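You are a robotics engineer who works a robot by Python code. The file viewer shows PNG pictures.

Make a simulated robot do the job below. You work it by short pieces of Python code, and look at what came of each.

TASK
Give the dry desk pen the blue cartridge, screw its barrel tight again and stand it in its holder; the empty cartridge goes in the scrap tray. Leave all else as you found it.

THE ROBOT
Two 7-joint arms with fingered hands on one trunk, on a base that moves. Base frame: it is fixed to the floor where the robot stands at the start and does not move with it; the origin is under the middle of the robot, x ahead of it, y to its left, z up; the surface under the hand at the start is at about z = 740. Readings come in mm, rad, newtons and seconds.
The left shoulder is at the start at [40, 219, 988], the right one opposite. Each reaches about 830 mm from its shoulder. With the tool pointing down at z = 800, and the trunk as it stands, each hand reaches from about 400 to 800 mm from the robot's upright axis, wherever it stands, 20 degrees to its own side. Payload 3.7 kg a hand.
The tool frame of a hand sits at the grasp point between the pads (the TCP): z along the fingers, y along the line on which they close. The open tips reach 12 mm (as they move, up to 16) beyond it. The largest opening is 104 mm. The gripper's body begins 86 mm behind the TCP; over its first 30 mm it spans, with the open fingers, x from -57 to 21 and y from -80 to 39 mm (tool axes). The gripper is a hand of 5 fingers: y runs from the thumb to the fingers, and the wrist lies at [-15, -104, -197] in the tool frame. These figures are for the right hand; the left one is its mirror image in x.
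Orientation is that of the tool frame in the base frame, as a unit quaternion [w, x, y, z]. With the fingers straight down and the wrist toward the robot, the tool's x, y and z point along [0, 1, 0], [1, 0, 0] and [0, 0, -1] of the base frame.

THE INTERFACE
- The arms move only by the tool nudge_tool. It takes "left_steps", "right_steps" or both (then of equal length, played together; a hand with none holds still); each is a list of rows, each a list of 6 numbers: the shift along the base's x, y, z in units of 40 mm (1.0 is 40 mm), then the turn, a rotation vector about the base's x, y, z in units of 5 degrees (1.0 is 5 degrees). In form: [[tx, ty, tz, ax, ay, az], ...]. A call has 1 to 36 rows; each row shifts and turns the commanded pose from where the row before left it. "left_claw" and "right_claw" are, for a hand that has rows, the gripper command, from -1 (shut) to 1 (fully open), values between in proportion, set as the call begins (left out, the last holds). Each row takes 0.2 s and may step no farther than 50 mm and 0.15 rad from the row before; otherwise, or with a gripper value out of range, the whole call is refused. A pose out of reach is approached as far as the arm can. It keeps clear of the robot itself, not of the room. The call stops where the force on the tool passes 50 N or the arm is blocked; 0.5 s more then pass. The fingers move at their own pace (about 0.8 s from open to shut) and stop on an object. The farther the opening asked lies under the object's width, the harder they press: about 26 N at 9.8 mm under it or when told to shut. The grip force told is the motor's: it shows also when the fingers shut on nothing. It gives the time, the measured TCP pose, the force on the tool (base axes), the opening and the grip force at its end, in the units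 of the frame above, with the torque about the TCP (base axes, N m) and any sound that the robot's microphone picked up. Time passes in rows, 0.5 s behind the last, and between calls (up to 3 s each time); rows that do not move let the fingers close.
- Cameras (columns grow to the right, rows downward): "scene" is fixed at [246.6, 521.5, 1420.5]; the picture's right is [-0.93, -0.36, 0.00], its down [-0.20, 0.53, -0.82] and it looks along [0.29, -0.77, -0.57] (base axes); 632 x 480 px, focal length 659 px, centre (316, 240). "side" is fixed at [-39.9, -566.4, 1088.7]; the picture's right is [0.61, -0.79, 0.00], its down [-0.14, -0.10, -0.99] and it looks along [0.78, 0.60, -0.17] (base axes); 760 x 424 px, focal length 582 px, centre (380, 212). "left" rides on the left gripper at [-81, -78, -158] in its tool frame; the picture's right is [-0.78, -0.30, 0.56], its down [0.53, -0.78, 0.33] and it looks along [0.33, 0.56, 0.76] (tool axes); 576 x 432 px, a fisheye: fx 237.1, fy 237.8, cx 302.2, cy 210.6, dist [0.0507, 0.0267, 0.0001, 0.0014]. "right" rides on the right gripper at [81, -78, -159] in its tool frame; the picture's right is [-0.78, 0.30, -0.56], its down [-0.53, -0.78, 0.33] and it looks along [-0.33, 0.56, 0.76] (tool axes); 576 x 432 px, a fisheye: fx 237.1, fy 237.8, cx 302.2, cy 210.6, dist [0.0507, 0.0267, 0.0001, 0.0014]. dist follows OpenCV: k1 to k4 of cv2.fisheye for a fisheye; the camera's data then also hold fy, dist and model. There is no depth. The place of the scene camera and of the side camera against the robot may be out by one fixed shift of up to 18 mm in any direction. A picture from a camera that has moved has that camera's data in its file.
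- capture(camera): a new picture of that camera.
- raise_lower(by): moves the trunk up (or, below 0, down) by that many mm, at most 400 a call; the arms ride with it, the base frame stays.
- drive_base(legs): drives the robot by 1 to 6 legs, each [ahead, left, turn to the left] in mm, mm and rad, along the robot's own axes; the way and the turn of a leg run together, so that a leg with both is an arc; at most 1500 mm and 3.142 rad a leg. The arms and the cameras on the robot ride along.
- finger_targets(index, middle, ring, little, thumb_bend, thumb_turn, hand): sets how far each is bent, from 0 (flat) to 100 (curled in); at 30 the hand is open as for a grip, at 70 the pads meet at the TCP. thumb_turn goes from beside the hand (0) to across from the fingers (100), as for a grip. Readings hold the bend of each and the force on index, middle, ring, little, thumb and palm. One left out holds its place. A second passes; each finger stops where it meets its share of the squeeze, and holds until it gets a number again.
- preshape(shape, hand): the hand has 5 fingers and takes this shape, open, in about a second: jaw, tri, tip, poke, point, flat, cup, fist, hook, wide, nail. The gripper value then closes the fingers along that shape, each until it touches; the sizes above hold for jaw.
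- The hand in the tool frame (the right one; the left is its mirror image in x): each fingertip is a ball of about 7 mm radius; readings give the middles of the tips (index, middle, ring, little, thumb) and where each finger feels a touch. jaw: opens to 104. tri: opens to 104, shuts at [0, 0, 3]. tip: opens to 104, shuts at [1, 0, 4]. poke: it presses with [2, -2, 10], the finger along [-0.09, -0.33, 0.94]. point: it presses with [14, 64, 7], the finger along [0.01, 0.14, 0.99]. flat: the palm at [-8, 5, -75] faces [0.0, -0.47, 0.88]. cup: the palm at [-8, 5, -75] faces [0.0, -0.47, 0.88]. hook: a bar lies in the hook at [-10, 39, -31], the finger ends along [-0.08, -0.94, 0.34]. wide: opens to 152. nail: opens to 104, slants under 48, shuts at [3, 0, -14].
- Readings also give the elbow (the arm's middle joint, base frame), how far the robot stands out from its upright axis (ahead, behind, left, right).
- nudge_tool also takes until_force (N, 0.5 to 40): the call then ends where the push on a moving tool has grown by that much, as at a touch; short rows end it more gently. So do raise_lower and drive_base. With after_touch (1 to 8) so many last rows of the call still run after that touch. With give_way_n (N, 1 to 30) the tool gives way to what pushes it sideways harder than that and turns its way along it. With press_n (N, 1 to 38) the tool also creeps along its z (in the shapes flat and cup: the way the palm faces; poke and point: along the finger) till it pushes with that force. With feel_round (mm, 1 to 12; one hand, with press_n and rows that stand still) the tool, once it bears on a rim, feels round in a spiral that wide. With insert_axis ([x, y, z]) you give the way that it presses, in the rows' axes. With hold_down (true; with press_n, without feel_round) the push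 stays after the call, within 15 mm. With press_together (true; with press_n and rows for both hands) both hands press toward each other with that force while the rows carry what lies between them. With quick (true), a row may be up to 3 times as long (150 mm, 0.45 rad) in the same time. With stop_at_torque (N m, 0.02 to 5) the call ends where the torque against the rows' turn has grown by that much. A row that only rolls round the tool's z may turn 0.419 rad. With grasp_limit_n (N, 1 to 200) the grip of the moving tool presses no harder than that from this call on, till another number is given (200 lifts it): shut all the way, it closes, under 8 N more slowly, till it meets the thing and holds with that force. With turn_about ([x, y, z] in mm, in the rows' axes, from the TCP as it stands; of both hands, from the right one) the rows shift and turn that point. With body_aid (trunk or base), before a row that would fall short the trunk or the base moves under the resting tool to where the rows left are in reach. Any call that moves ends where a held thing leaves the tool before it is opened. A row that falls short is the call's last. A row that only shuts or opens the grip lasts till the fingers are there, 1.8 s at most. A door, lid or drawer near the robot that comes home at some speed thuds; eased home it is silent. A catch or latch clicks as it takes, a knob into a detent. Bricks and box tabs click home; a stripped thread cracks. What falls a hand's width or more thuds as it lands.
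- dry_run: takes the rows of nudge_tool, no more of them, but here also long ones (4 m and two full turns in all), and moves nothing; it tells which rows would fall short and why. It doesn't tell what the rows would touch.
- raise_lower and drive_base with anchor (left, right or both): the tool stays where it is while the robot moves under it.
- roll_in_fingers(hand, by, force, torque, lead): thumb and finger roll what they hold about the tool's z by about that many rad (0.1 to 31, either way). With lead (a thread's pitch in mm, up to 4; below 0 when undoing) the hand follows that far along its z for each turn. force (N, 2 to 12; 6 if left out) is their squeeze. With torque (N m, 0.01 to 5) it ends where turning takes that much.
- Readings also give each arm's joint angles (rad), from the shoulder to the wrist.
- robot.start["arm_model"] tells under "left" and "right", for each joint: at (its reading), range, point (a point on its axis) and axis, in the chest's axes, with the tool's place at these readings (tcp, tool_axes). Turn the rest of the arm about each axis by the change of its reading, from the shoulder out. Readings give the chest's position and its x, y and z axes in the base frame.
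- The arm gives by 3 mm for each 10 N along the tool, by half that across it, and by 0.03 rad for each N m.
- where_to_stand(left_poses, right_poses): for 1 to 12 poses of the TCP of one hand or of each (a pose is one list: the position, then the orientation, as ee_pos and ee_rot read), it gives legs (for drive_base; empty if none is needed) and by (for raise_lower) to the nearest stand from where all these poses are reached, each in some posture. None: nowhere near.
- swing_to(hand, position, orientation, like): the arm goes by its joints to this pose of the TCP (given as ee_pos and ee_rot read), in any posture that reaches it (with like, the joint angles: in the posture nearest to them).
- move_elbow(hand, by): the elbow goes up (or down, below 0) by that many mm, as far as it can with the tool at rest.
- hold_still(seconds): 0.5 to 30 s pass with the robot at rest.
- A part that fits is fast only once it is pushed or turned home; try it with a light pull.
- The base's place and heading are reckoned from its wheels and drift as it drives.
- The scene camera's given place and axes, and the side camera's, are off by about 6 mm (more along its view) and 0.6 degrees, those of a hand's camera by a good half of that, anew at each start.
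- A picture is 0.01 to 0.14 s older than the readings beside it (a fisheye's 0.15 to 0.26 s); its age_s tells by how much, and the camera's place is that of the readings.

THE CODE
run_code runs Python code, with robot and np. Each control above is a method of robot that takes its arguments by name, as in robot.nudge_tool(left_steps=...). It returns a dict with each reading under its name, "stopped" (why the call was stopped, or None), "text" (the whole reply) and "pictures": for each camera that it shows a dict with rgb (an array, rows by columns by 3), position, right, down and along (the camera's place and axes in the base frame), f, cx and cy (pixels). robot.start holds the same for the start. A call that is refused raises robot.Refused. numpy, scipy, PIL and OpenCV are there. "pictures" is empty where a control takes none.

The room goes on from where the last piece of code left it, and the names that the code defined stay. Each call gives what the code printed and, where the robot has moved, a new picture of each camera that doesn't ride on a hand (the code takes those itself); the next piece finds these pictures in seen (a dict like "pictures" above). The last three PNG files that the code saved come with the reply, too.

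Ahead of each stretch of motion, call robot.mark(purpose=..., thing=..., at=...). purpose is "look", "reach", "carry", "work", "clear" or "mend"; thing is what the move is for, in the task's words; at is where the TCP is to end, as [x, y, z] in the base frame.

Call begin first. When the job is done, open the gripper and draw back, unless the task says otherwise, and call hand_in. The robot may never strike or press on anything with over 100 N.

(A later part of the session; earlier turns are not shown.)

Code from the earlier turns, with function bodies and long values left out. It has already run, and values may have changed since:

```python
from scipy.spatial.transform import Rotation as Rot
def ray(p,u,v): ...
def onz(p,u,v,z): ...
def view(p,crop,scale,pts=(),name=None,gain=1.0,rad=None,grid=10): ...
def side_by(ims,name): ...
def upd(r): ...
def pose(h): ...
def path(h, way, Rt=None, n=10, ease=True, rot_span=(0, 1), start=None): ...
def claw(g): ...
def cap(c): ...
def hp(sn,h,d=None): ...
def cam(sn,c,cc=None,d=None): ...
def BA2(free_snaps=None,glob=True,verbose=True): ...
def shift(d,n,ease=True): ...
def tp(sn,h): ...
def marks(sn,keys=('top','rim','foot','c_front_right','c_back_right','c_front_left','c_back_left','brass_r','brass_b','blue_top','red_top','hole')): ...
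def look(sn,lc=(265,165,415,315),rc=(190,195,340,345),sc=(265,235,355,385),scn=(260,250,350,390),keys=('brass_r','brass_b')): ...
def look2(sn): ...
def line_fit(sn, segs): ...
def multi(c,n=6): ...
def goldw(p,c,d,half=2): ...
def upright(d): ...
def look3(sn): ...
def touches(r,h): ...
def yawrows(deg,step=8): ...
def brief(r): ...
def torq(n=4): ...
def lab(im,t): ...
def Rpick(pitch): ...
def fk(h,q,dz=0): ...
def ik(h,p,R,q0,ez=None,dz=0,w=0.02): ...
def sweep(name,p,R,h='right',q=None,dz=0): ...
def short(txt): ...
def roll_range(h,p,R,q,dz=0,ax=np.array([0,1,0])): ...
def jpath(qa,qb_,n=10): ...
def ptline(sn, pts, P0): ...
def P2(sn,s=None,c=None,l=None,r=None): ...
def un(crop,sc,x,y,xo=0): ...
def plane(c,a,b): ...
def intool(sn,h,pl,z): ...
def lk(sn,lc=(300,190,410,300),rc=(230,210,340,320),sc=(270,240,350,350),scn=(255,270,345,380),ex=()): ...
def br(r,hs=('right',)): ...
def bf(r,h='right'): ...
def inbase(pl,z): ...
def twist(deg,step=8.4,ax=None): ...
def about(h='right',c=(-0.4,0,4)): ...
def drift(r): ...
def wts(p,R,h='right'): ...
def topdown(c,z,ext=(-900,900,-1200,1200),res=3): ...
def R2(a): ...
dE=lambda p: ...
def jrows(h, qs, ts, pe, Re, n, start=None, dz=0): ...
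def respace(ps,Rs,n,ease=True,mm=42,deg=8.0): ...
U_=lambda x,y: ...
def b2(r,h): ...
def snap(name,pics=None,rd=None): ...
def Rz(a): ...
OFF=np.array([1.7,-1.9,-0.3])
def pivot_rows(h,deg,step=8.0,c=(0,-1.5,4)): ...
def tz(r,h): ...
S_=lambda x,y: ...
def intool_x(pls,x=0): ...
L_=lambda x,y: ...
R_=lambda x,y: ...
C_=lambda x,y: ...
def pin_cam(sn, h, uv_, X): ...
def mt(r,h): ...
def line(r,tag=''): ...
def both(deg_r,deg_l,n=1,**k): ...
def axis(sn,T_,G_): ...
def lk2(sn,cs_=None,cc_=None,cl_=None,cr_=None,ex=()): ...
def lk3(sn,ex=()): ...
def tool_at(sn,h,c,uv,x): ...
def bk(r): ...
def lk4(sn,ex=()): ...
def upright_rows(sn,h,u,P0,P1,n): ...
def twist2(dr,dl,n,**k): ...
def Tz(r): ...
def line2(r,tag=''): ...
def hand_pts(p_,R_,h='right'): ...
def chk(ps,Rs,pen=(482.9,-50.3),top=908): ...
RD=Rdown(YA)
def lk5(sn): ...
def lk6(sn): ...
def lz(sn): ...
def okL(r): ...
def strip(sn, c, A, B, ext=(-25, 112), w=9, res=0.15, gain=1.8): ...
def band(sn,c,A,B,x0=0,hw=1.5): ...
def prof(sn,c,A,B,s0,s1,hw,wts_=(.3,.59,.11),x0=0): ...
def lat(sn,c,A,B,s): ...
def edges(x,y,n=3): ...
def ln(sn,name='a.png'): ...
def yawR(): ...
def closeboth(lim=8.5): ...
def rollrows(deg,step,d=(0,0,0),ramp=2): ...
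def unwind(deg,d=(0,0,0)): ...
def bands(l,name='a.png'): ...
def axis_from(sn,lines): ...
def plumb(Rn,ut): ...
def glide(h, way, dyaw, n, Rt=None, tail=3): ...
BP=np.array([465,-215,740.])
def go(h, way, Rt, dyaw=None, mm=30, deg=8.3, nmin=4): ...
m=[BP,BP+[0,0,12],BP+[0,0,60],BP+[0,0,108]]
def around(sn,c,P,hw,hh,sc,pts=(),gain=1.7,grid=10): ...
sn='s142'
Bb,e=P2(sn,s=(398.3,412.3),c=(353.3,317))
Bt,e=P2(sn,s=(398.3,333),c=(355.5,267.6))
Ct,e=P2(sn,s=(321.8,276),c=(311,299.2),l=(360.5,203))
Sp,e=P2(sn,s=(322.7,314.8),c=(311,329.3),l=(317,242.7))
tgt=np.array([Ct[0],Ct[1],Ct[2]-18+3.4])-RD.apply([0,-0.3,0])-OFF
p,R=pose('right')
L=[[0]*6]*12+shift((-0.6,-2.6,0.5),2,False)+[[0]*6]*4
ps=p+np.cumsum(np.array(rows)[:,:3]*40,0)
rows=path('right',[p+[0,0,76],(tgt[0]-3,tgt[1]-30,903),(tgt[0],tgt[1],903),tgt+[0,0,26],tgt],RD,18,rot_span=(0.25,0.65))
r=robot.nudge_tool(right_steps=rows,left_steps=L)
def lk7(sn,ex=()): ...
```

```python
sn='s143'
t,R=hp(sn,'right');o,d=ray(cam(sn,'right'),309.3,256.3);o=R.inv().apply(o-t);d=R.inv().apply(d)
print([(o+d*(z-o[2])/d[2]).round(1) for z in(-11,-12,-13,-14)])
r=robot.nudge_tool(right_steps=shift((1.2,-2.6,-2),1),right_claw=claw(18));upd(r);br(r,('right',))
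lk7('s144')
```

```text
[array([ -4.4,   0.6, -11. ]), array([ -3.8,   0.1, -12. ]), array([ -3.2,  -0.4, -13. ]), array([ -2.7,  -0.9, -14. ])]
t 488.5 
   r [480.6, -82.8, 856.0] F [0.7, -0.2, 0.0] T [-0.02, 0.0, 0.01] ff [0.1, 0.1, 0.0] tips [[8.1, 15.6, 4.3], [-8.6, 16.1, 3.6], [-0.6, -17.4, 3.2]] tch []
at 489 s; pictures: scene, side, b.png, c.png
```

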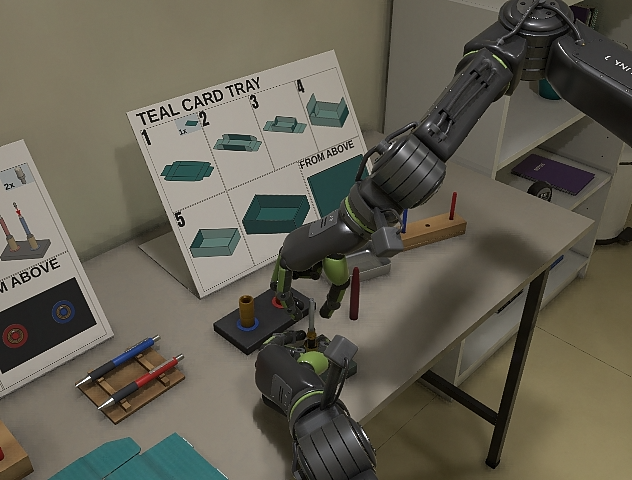

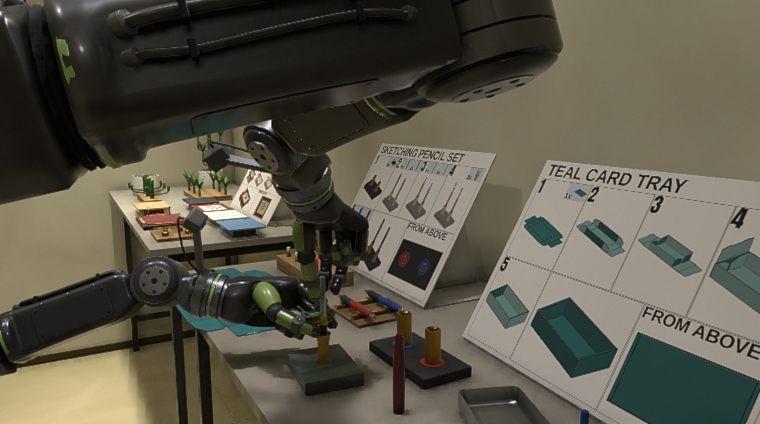

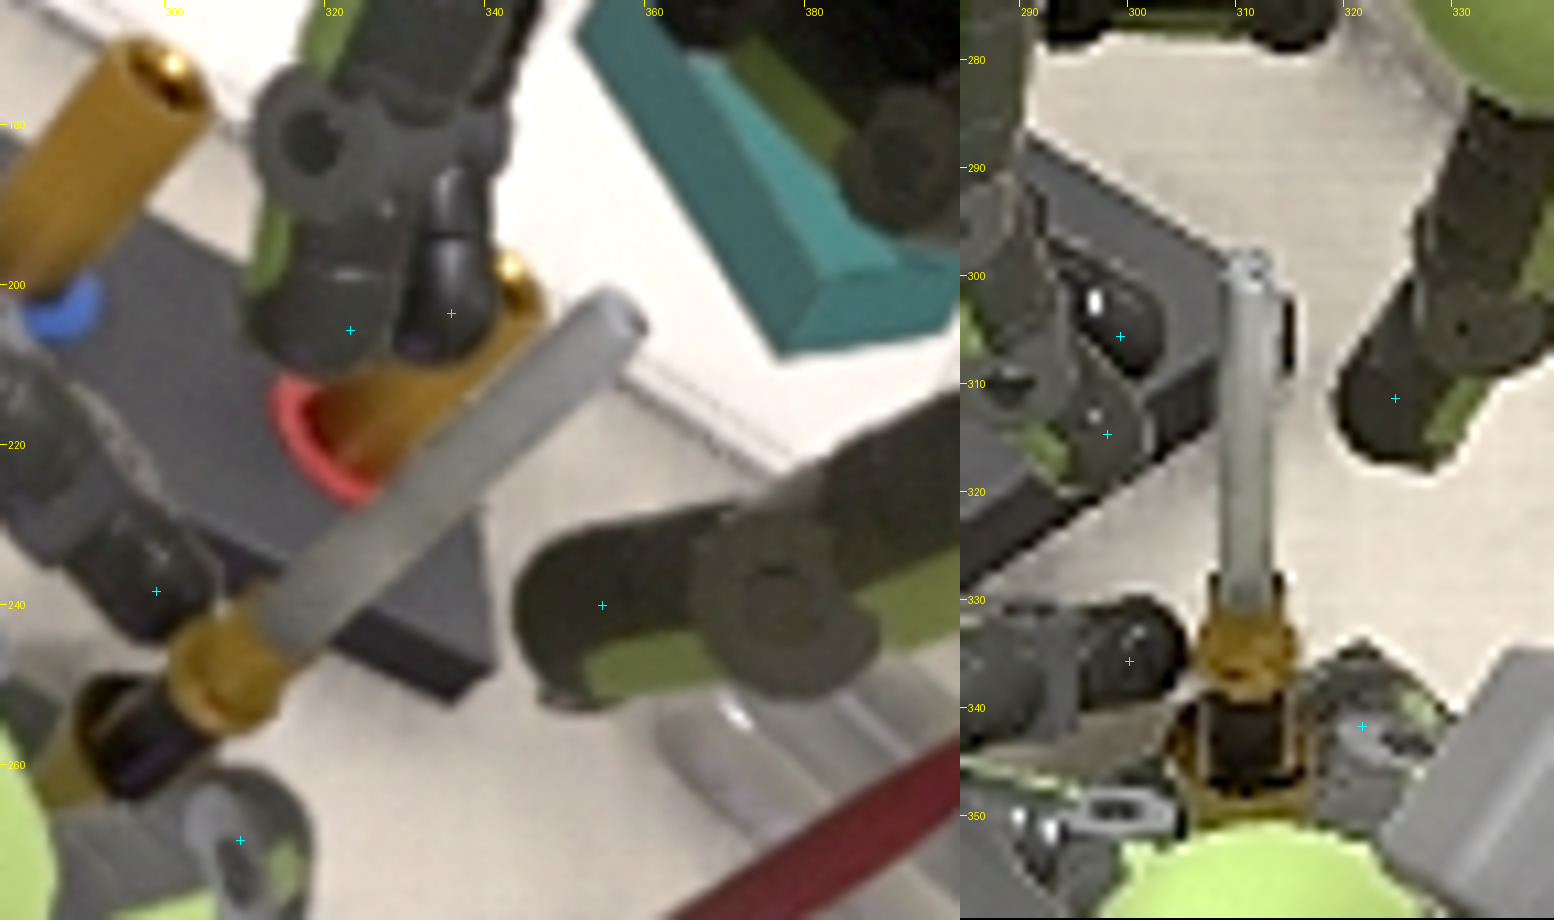

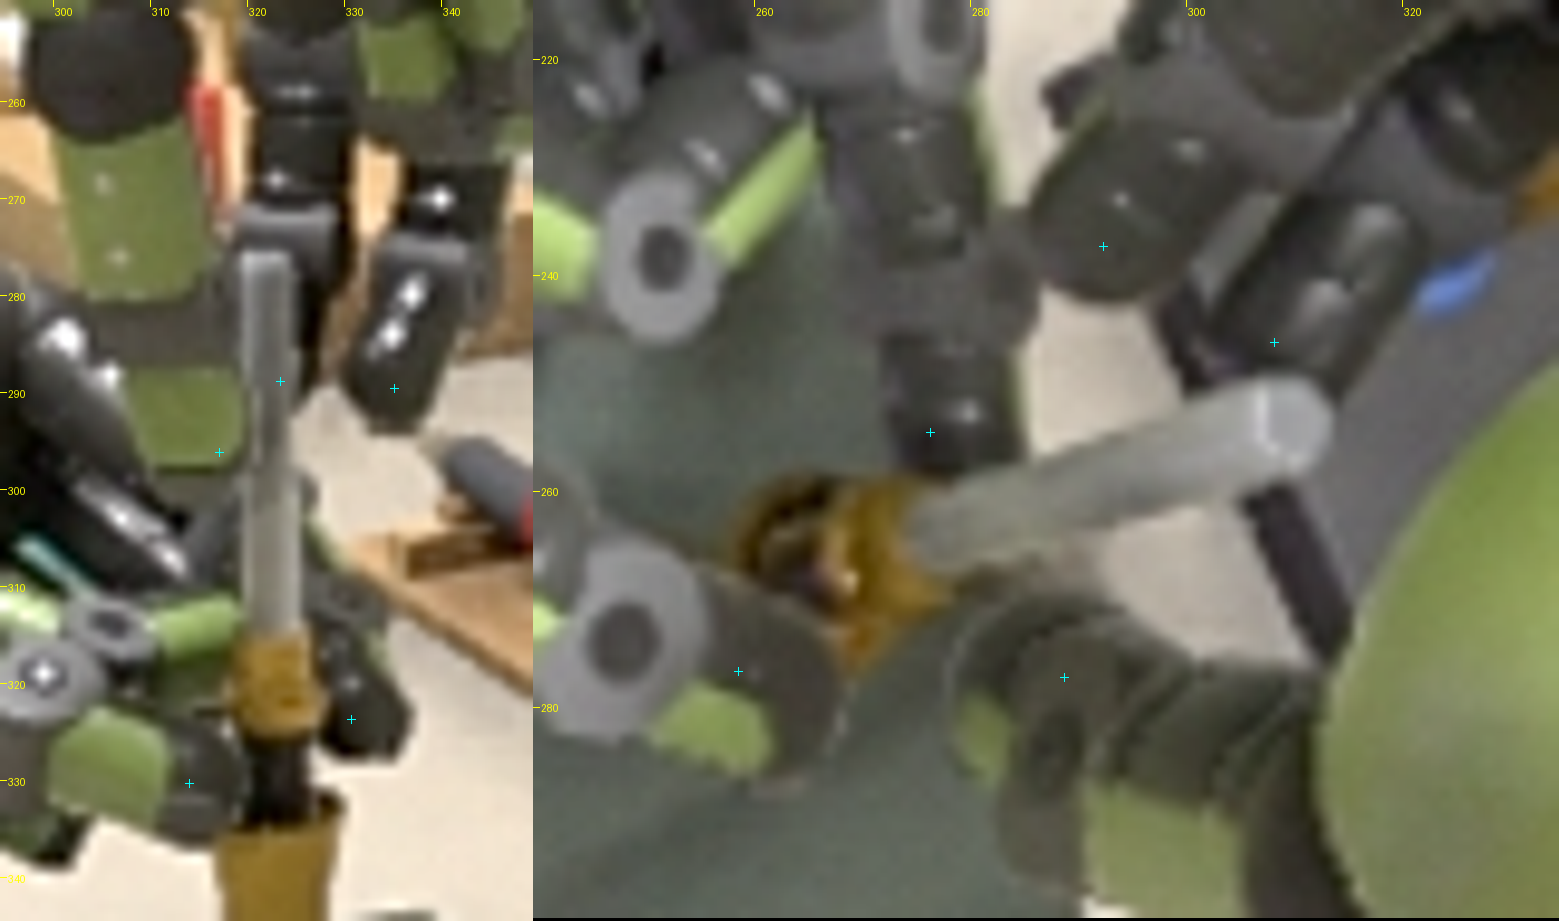

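```python
robot.mark(purpose='work',thing='empty cartridge',at=[480.6,-82.8,885])
r=closeboth(9);f=r['right_finger forces'];lk7('s145')
```

```text
t 490.2 
   l [480.7, -78.2, 807.6] F [-0.36, 0.28, -0.02] T [0.03, -0.01, -0.02] ff [8.4, 0.0, 8.0] tips [[-0.8, 9.8, 3.7], [9.0, -4.4, -55.2], [0.5, -10.7, 3.2]] tch [[-2.6, 6.1, 2.1], [0.1, -4.6, 2.7]]
   r [479.9, -81.0, 856.8] F [-0.13, -0.11, 0.29] T [0.0, 0.02, -0.01] ff [3.0, 4.0, 4.3] tips [[7.9, 0.9, 2.9], [-8.8, 3.7, 2.8], [0.4, -6.8, 1.9]] tch [[4.1, -0.7, 1.8], [-3.6, 2.9, 3.5], [0.6, -1.4, 2.2]]
at 490 s; pictures: scene, side, b.png, c.png
```

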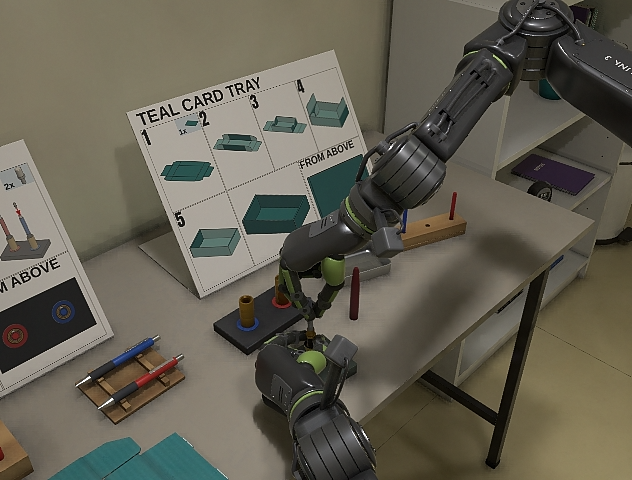

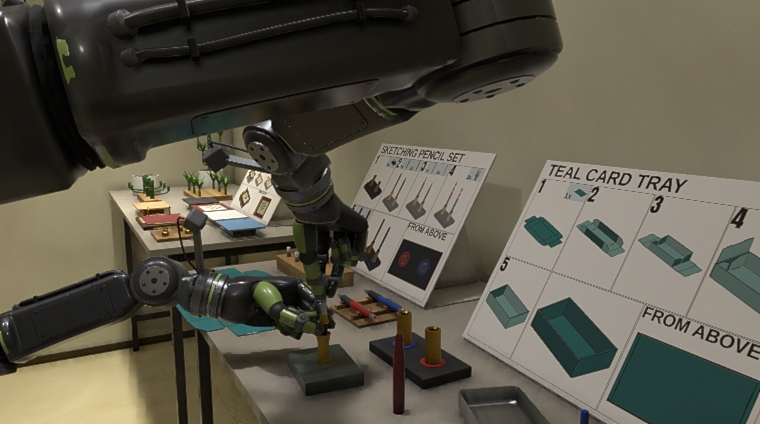

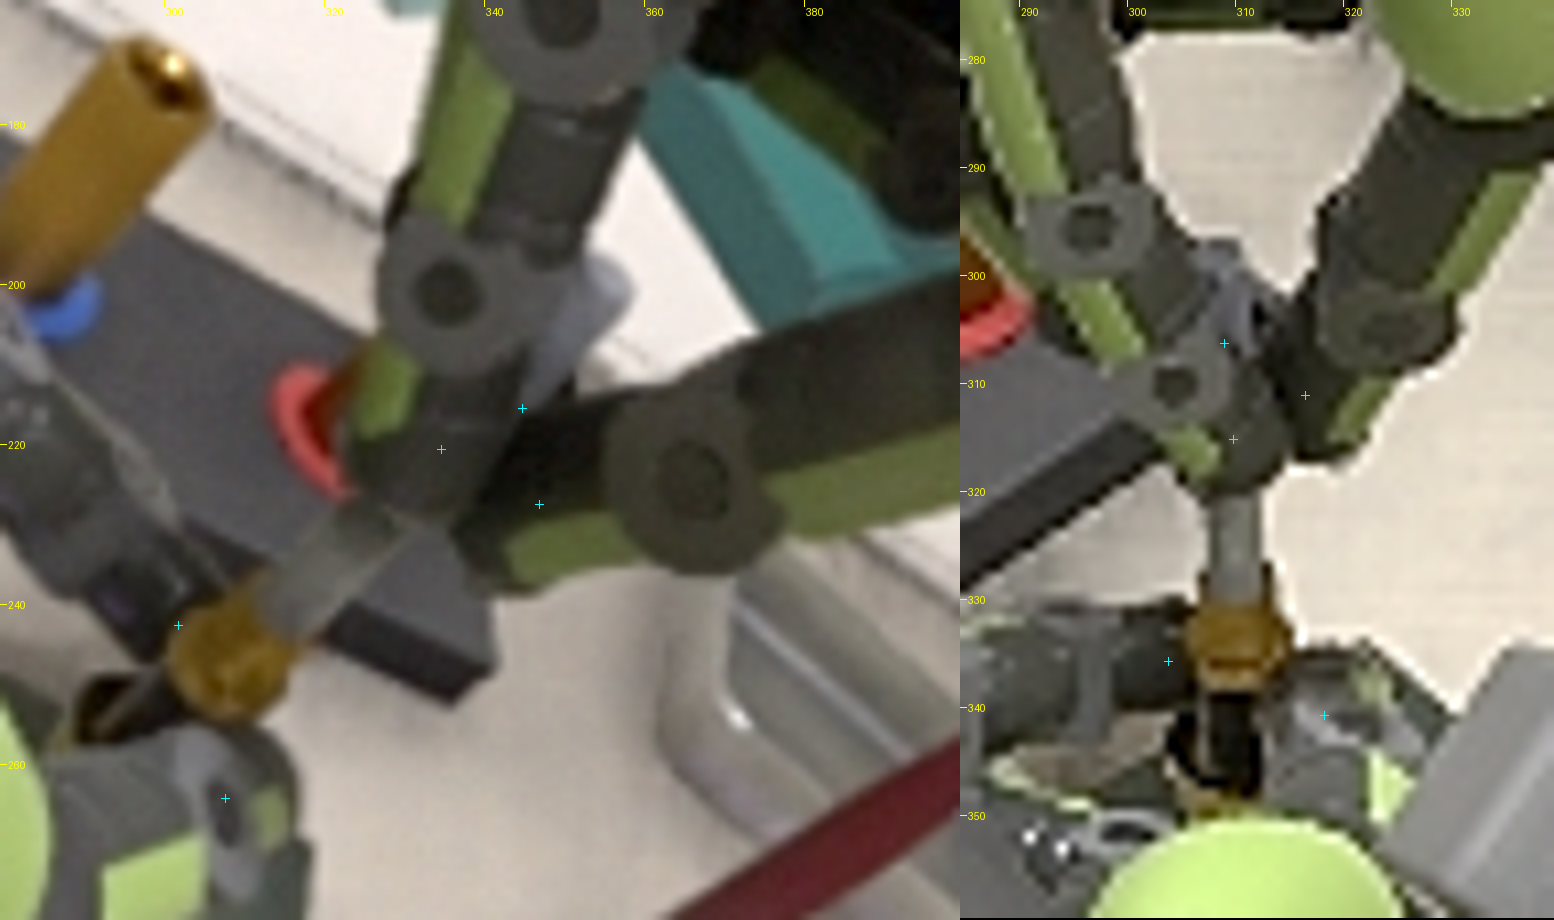

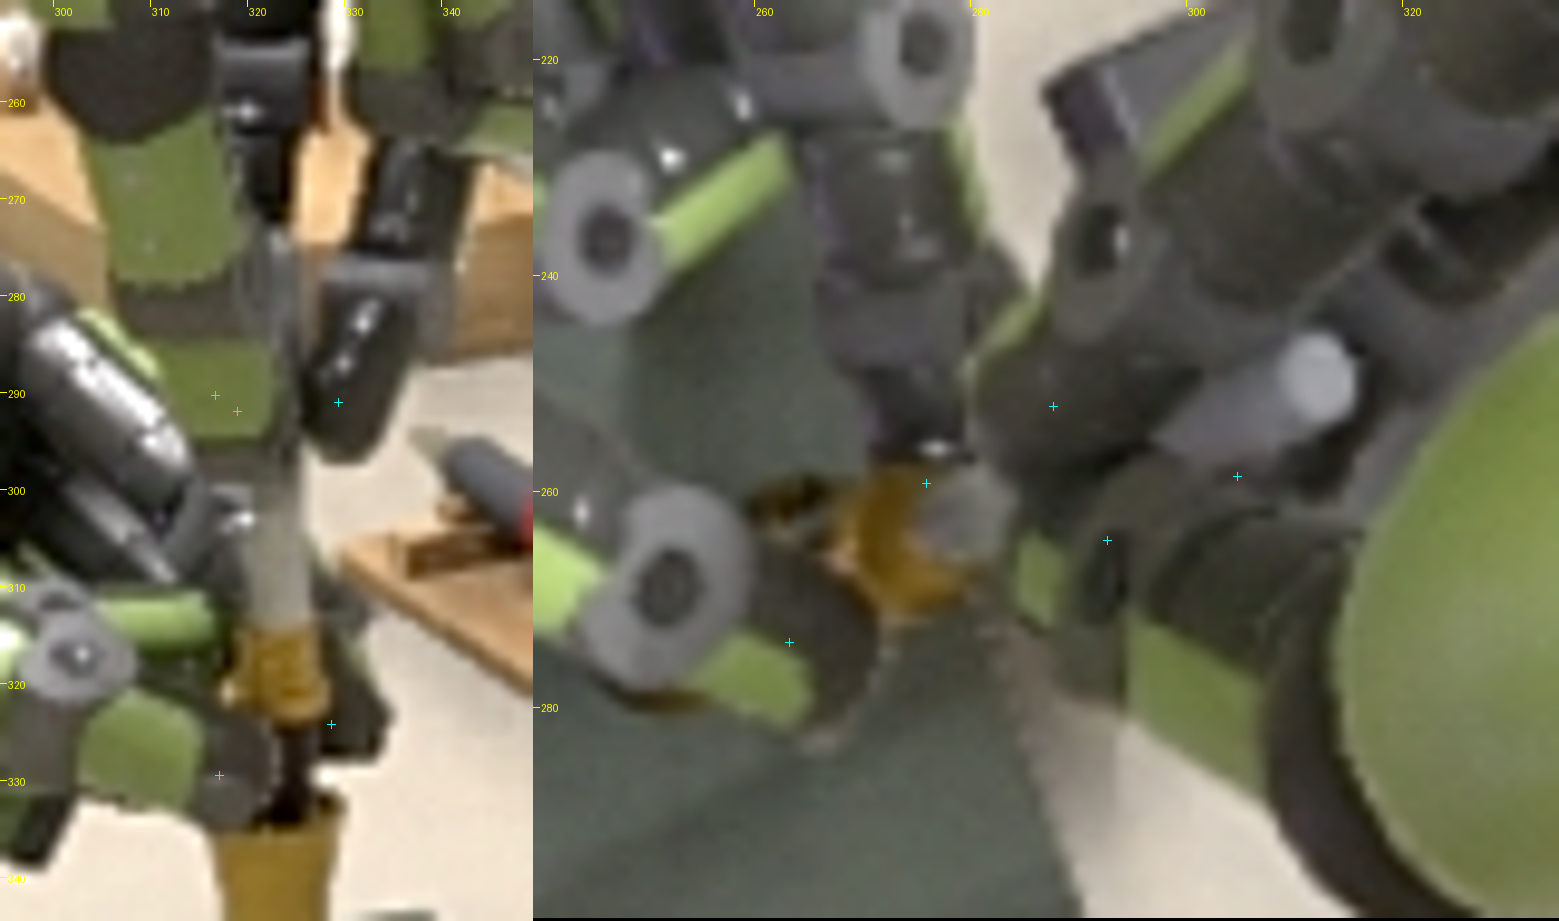

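```python
r=robot.nudge_tool(right_steps=shift((0,0,14),5,False),until_force=9);upd(r);br(r,('left','right'));lk7('s146')
```

```text
t 491.7  |heard: pop
   l [480.8, -78.5, 808.4] F [0.0, 0.9, -0.1] T [-0.01, 0.0, -0.01] ff [7.8, 0.1, 8.2] tips [[-2.1, 9.9, 4.1], [8.4, -2.3, -58.1], [-0.8, -10.0, 3.2]] tch [[-1.7, 4.8, 2.7], [-0.5, -5.5, 3.1]]
   r [480.8, -81.3, 874.0] F [0.3, -0.1, -0.5] T [-0.08, 0.01, 0.04] ff [5.0, 6.1, 7.2] tips [[7.9, 0.9, 2.9], [-9.3, 4.1, 3.2], [1.2, -5.5, 1.3]] tch [[1.8, 0.7, 2.3], [-3.7, 3.4, 3.8], [0.6, -1.1, 3.3]]
at 492 s; pictures: scene, side, b.png, c.png
```

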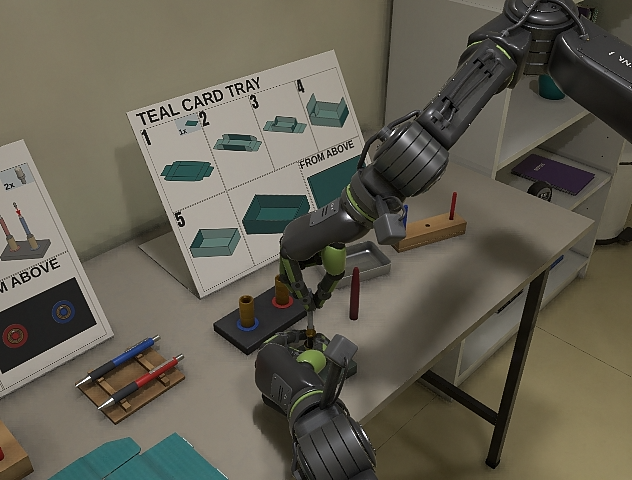

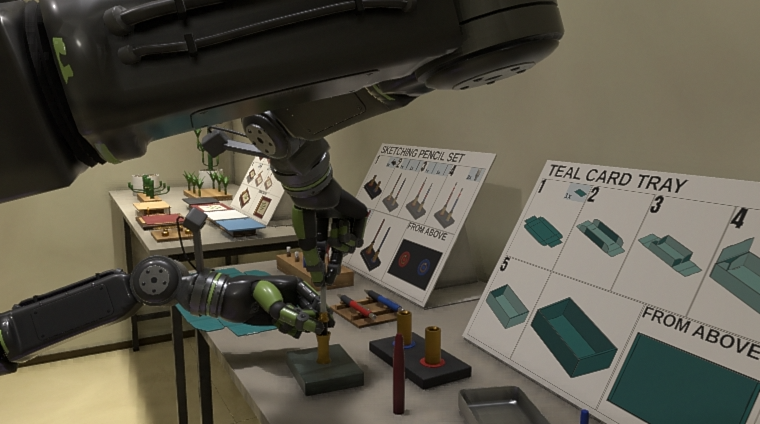

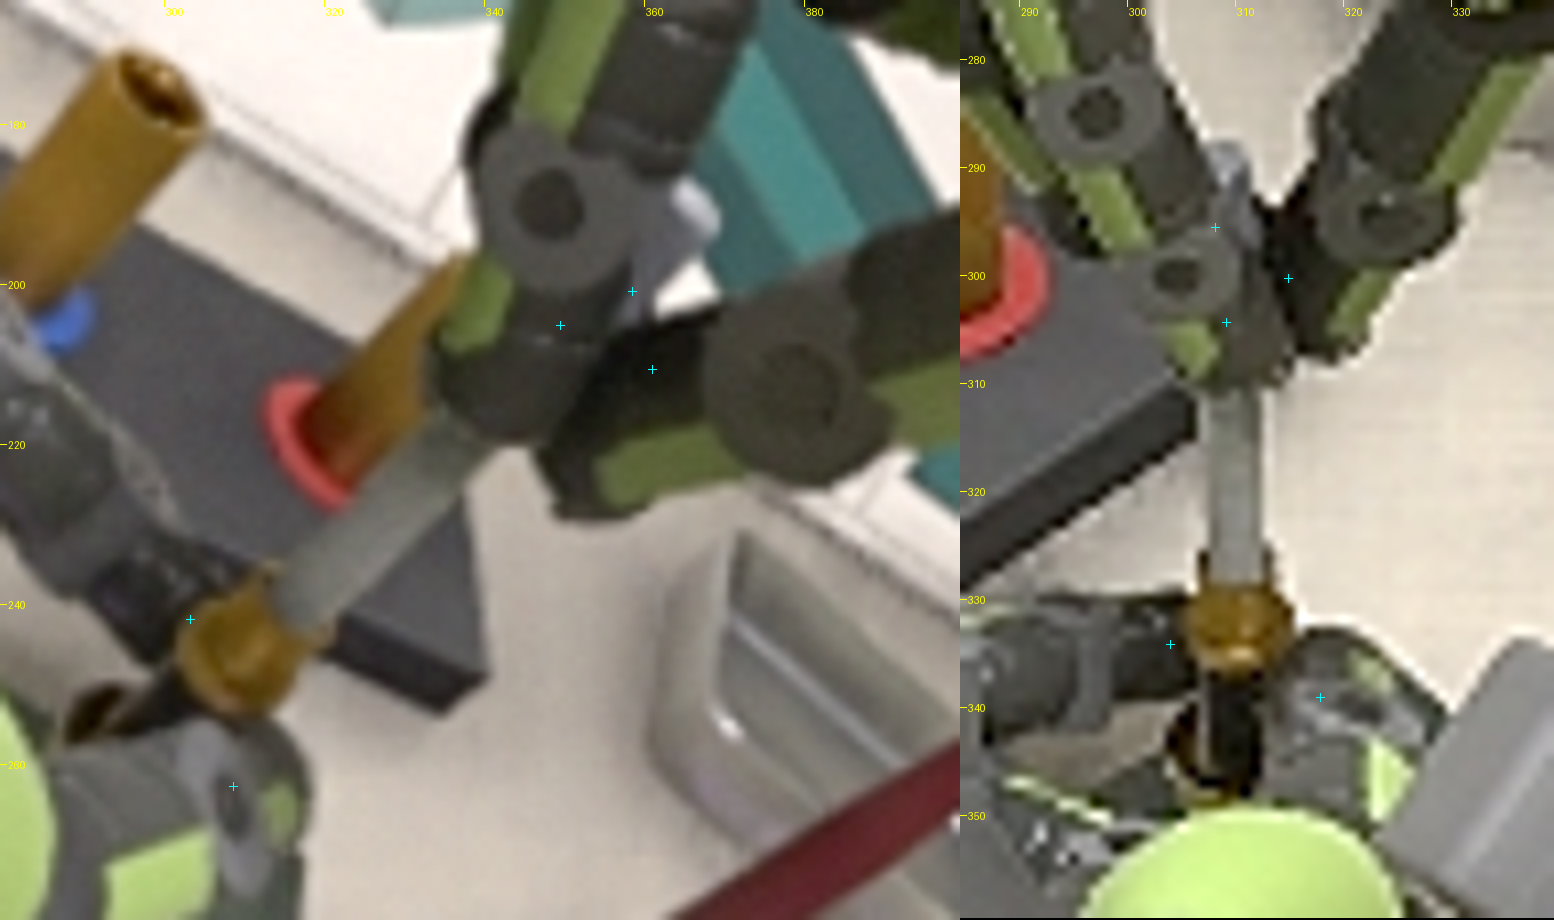

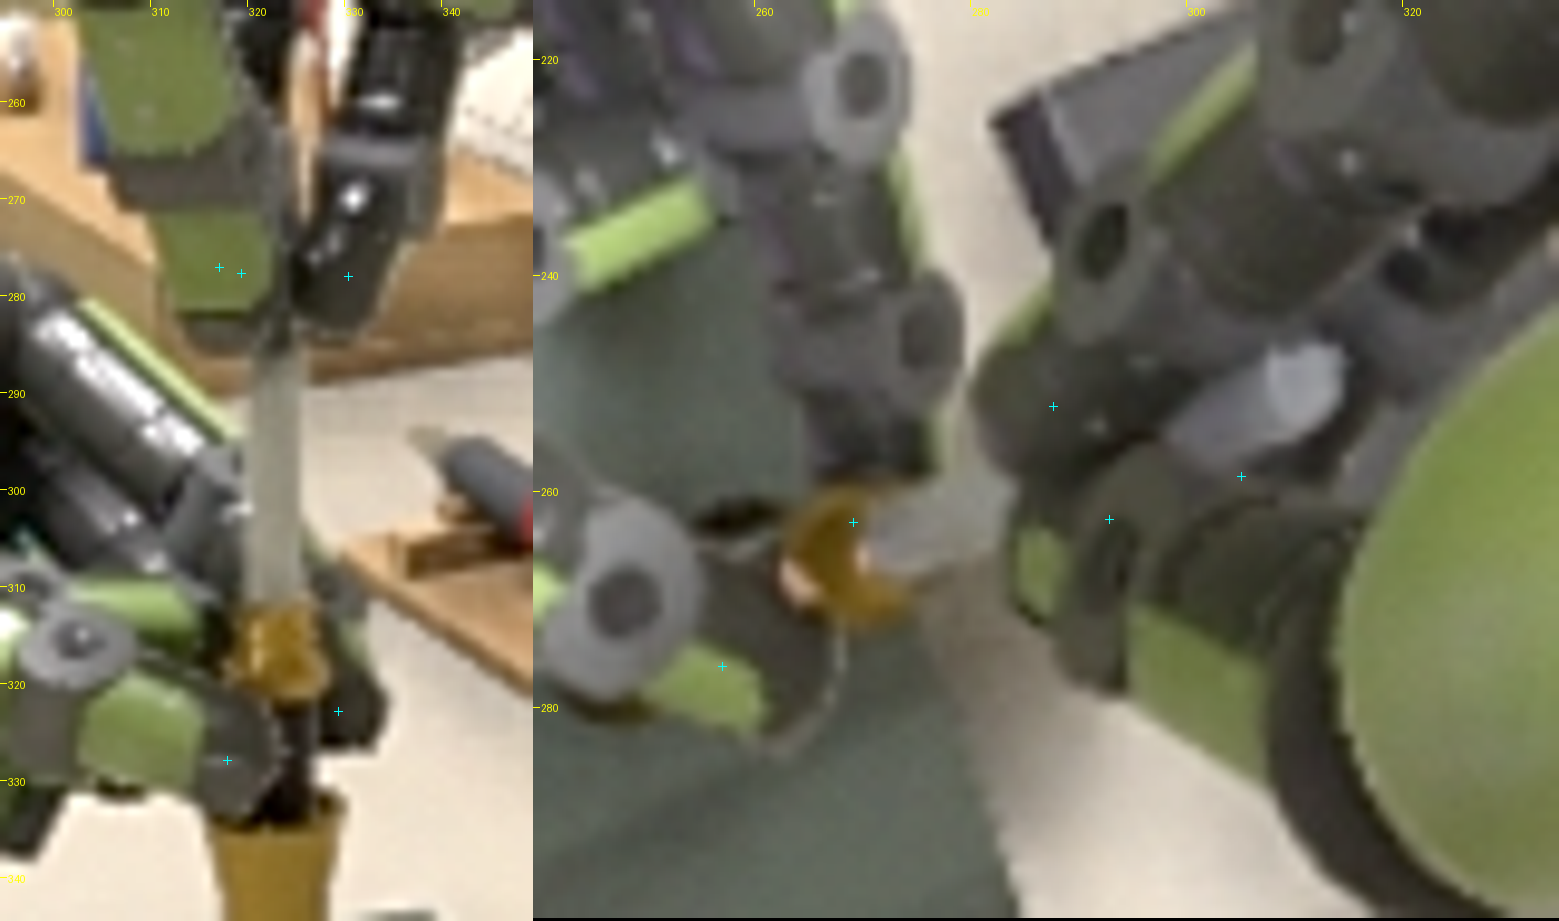

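```python
robot.mark(purpose='carry',thing='empty cartridge',at=[481,-81.5,905])
r=robot.nudge_tool(right_steps=shift((0,0,30),5));upd(r);br(r,('left','right'));lk7('s147')
sn='s147'
for nm,uvs in(('scene rim',[(333,279),(391,262.5),(369,239.5),(313.5,256)]),):
    Q=[onz(cam('s0','scene'),*uv,759.5) for uv in uvs];print(np.round(Q,1),np.mean(Q,0).round(1))
view(cam('s0','scene'),(300,180,480,300),8,[],gain=1.5,grid=10,name='a.png')
```

```text
t 493.1 
   l [481.5, -79.1, 808.1] F [-0.2, -1.1, 0.1] T [-0.02, 0.01, 0.0] ff [4.9, 0.1, 5.6] tips [[-2.1, 9.9, 4.1], [8.4, -2.3, -58.1], [0.2, -10.8, 3.1]] tch [[-1.9, 6.0, 3.1], [-1.0, -5.3, 3.5]]
   r [481.8, -81.3, 902.3] F [0.5, 1.4, 0.1] T [0.0, 0.0, 0.01] ff [0.2, 4.3, 4.7] tips [[8.4, -0.3, 2.8], [-8.8, 1.7, 3.6], [1.2, -5.5, 1.3]] tch [[-4.7, 5.2, 1.5], [1.3, -0.8, 2.4]]
[[ 515.6 -268.3  759.5]
 [ 441.7 -343.3  759.5]
 [ 494.4 -393.6  759.5]
 [ 566.1 -314.6  759.5]] [ 504.4 -330.   759.5]
at 493 s; pictures: scene, side, b.png, c.png, a.png
```

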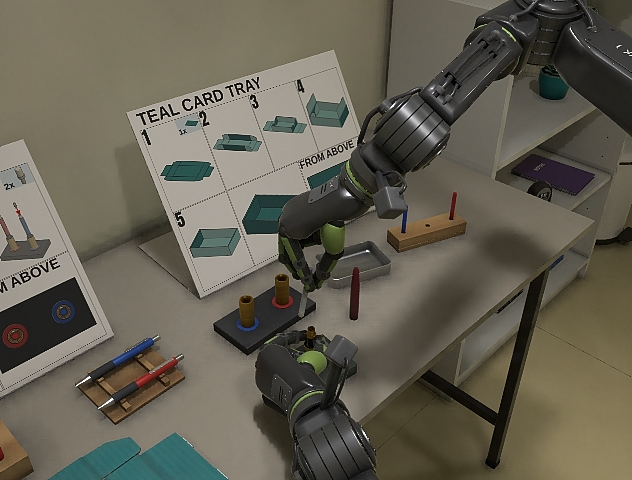

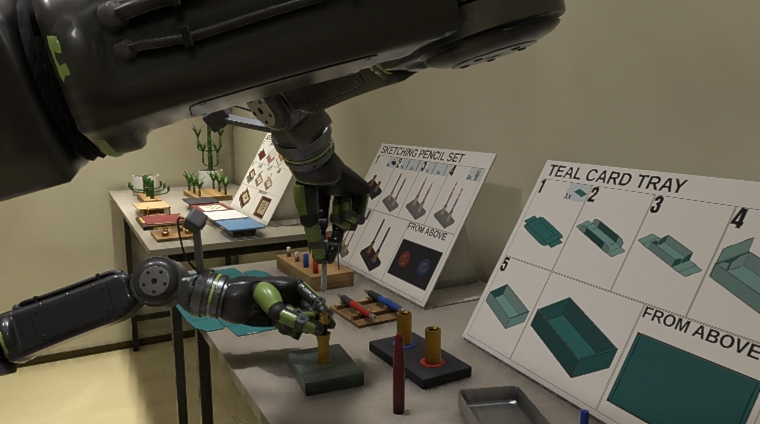

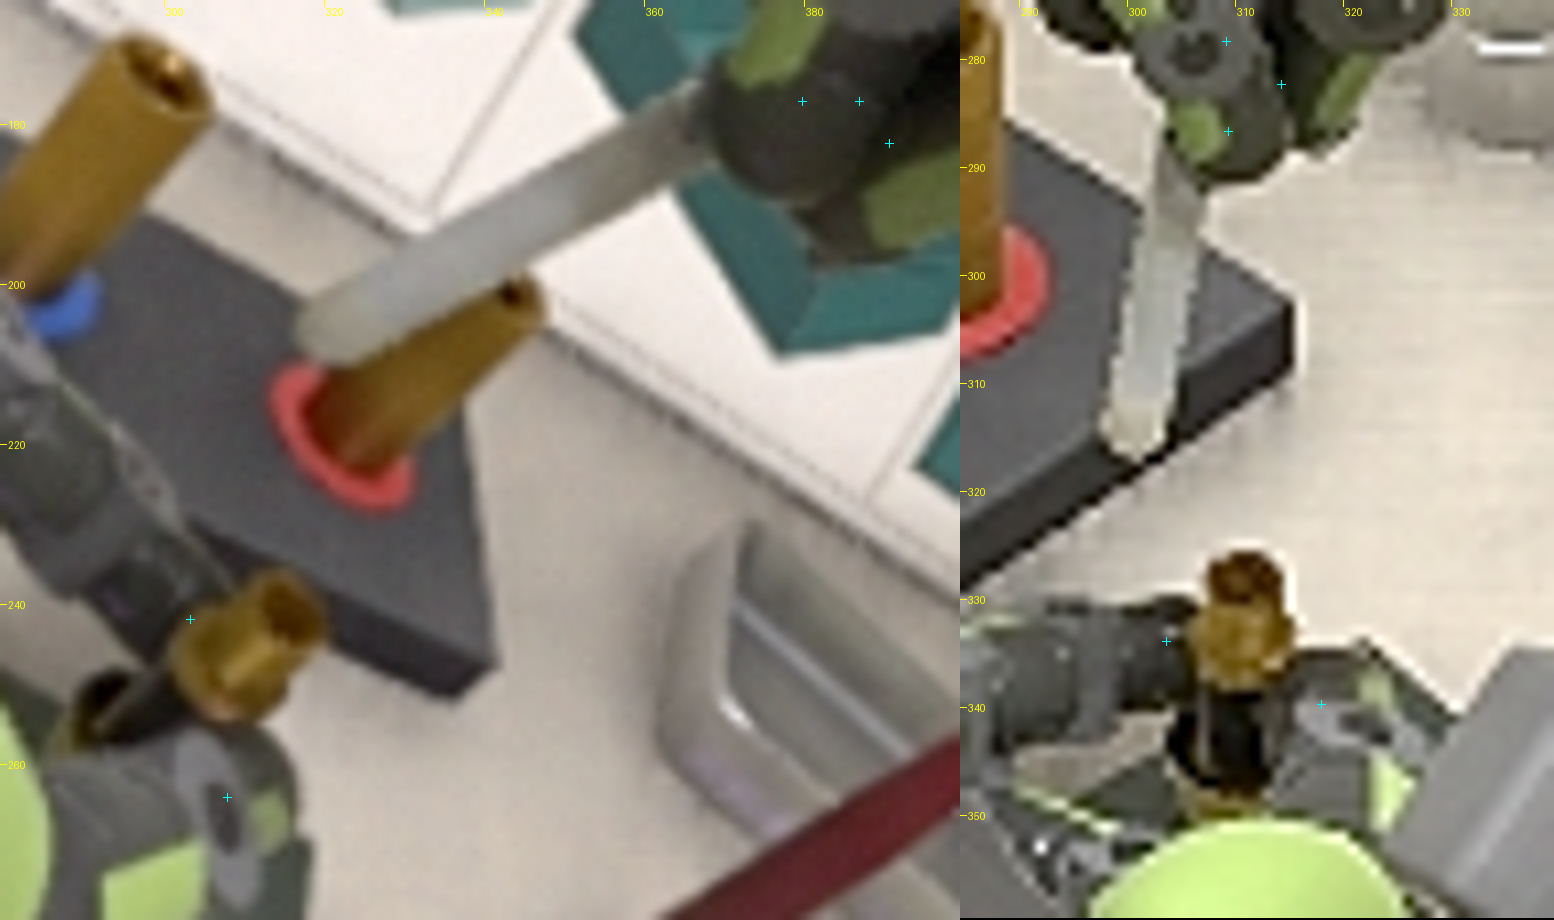

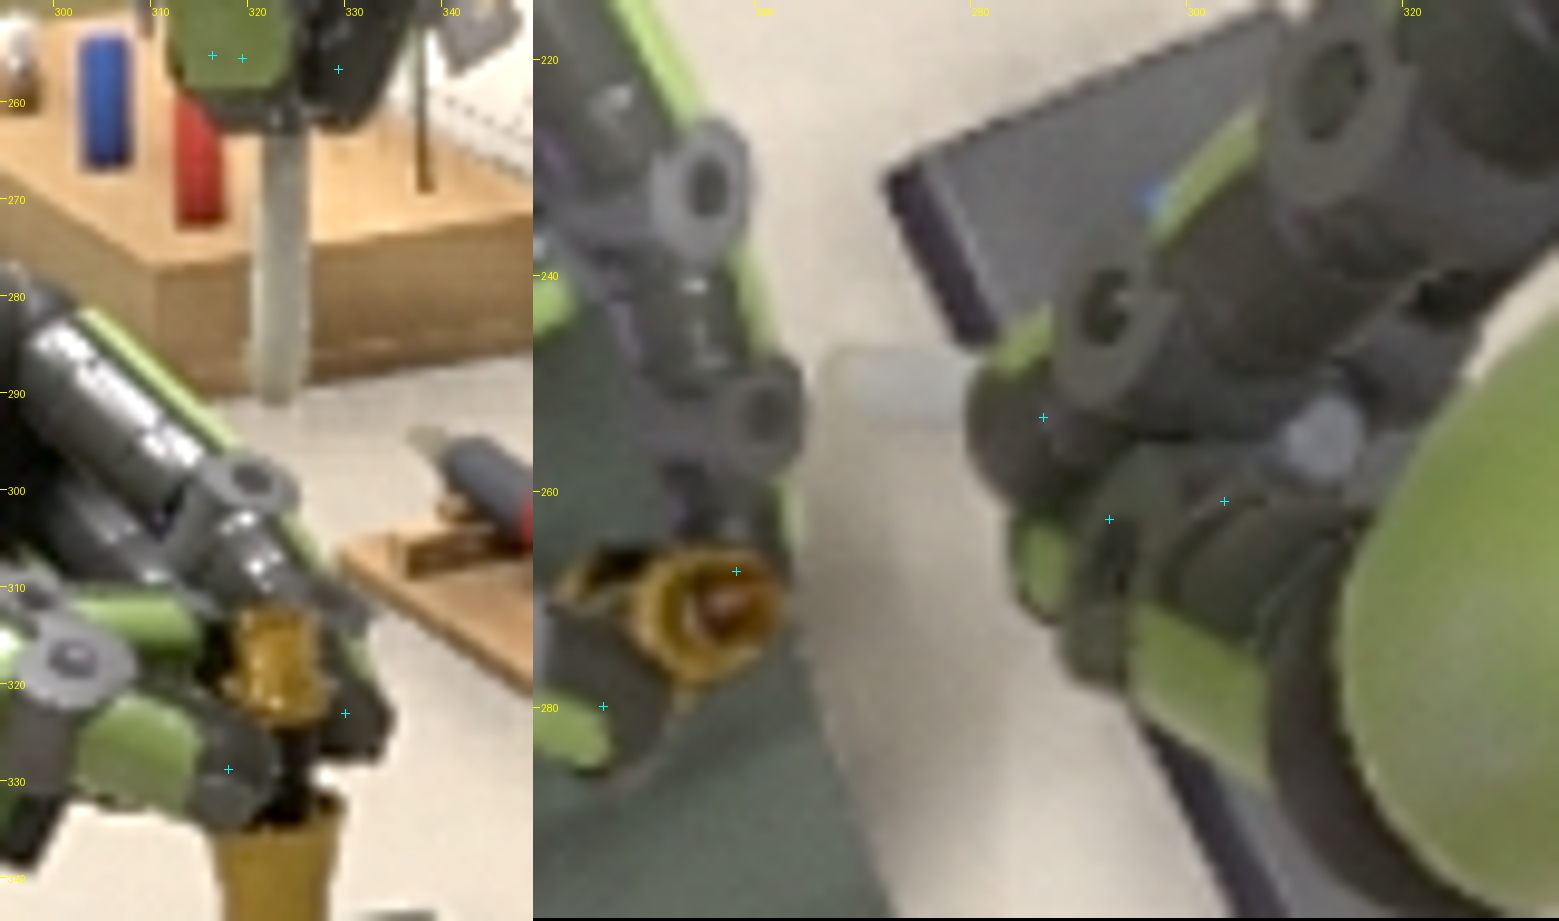

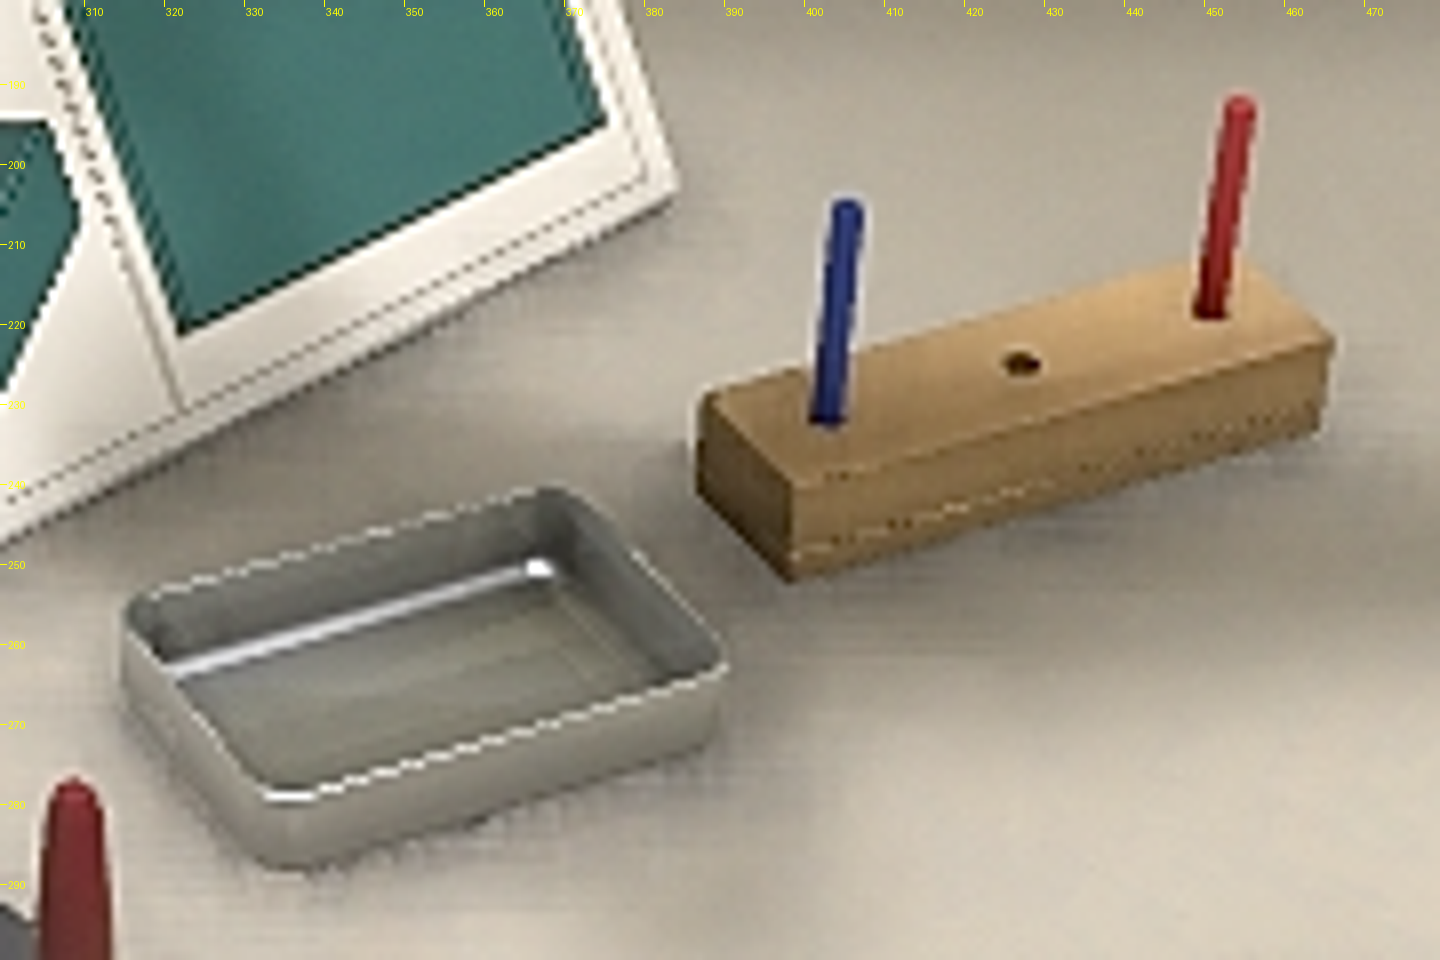

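```python
Eb,e=P2(sn,s=(323,290.5),c=(300.6,314.7),l=(320,206.7));print(Eb,e)
u,e=axis_from(sn,[('side',(323,290.5),(323.8,264)),('scene',(300.6,314.7),(304.5,292)),('left',(320,206.7),(365,180))]);print(u.round(3),e.round(3))
t,R=hp(sn,'right');eb=R.inv().apply(Eb-t);eu=R.inv().apply(u);print(eb.round(1),eu.round(3))
az=np.degrees(np.arctan2(-u[1],-u[0]));dy=float(np.clip(45-az,-30,30));print(az,dy)
D=np.array([-0.70,-0.71,0]);RT=Rot.from_rotvec(np.cross([0,0,1],D)*np.radians(10))*Rz(dy)*R
TRAY=np.array([504.4,-330,741.5]);goal=TRAY-D*37+[0,0,27]-RT.apply(eb)-OFF;print(goal,RT.apply(eu))
rows=go('right',[(498,-200,905),(goal[0],goal[1]+15,860),goal],RT,mm=36);print(len(rows))
robot.mark(purpose='carry',thing='empty cartridge',at=[float(x) for x in (goal-[0,0,24]).round(1)])
r=robot.nudge_tool(right_steps=rows,left_steps=[[0]*6]*len(rows),left_claw=claw(16));upd(r);br(r,('left','right'))
snap('s148');sn='s148';m=[TRAY-D*37,TRAY-D*37+[0,0,27]]
side_by([around(sn,'scene',TRAY+[0,0,30],55,55,8,m),around(sn,'right',TRAY+[0,0,30],75,75,5.8,m,grid=20)],'a.png')
side_by([around(sn,'side',TRAY+[0,0,50],70,70,6.2,m),around(sn,'left',TRAY+[0,0,30],50,50,8.7,m,grid=20)],'b.png')
```

```text
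[494.3 -73.2 850.3] [0.8, 2.2, 2.3]
[-0.122 -0.183  0.976] [ 0.009  0.032 -0.029]
[ 7.  12.7 51.8] [-0.147 -0.159 -0.976]
56.261016165377704 -11.261016165377704
[ 509.92213556 -315.74907956  817.24508855] [-0.27154535 -0.27320623  0.92283339]
11
t 495.8 
   l [481.6, -79.5, 808.2] F [0.1, 0.0, 0.3] T [0.02, 0.02, -0.01] ff [0.0, 0.0, 0.1] tips [[-0.3, 14.6, 3.9], [9.5, -3.3, -46.2], [0.3, -16.0, 2.9]] tch []
   r [506.1, -316.8, 817.3] F [-1.1, 1.2, 0.1] T [0.0, -0.01, 0.02] ff [4.5, 4.8, 4.6] tips [[8.4, -0.3, 2.8], [-8.8, 1.7, 3.6], [0.5, -4.7, 2.3]] tch [[3.9, 0.5, 1.0], [-3.9, 4.6, 1.3], [1.6, 0.2, 2.1]]
at 496 s; pictures: scene, side, a.png, b.png
```

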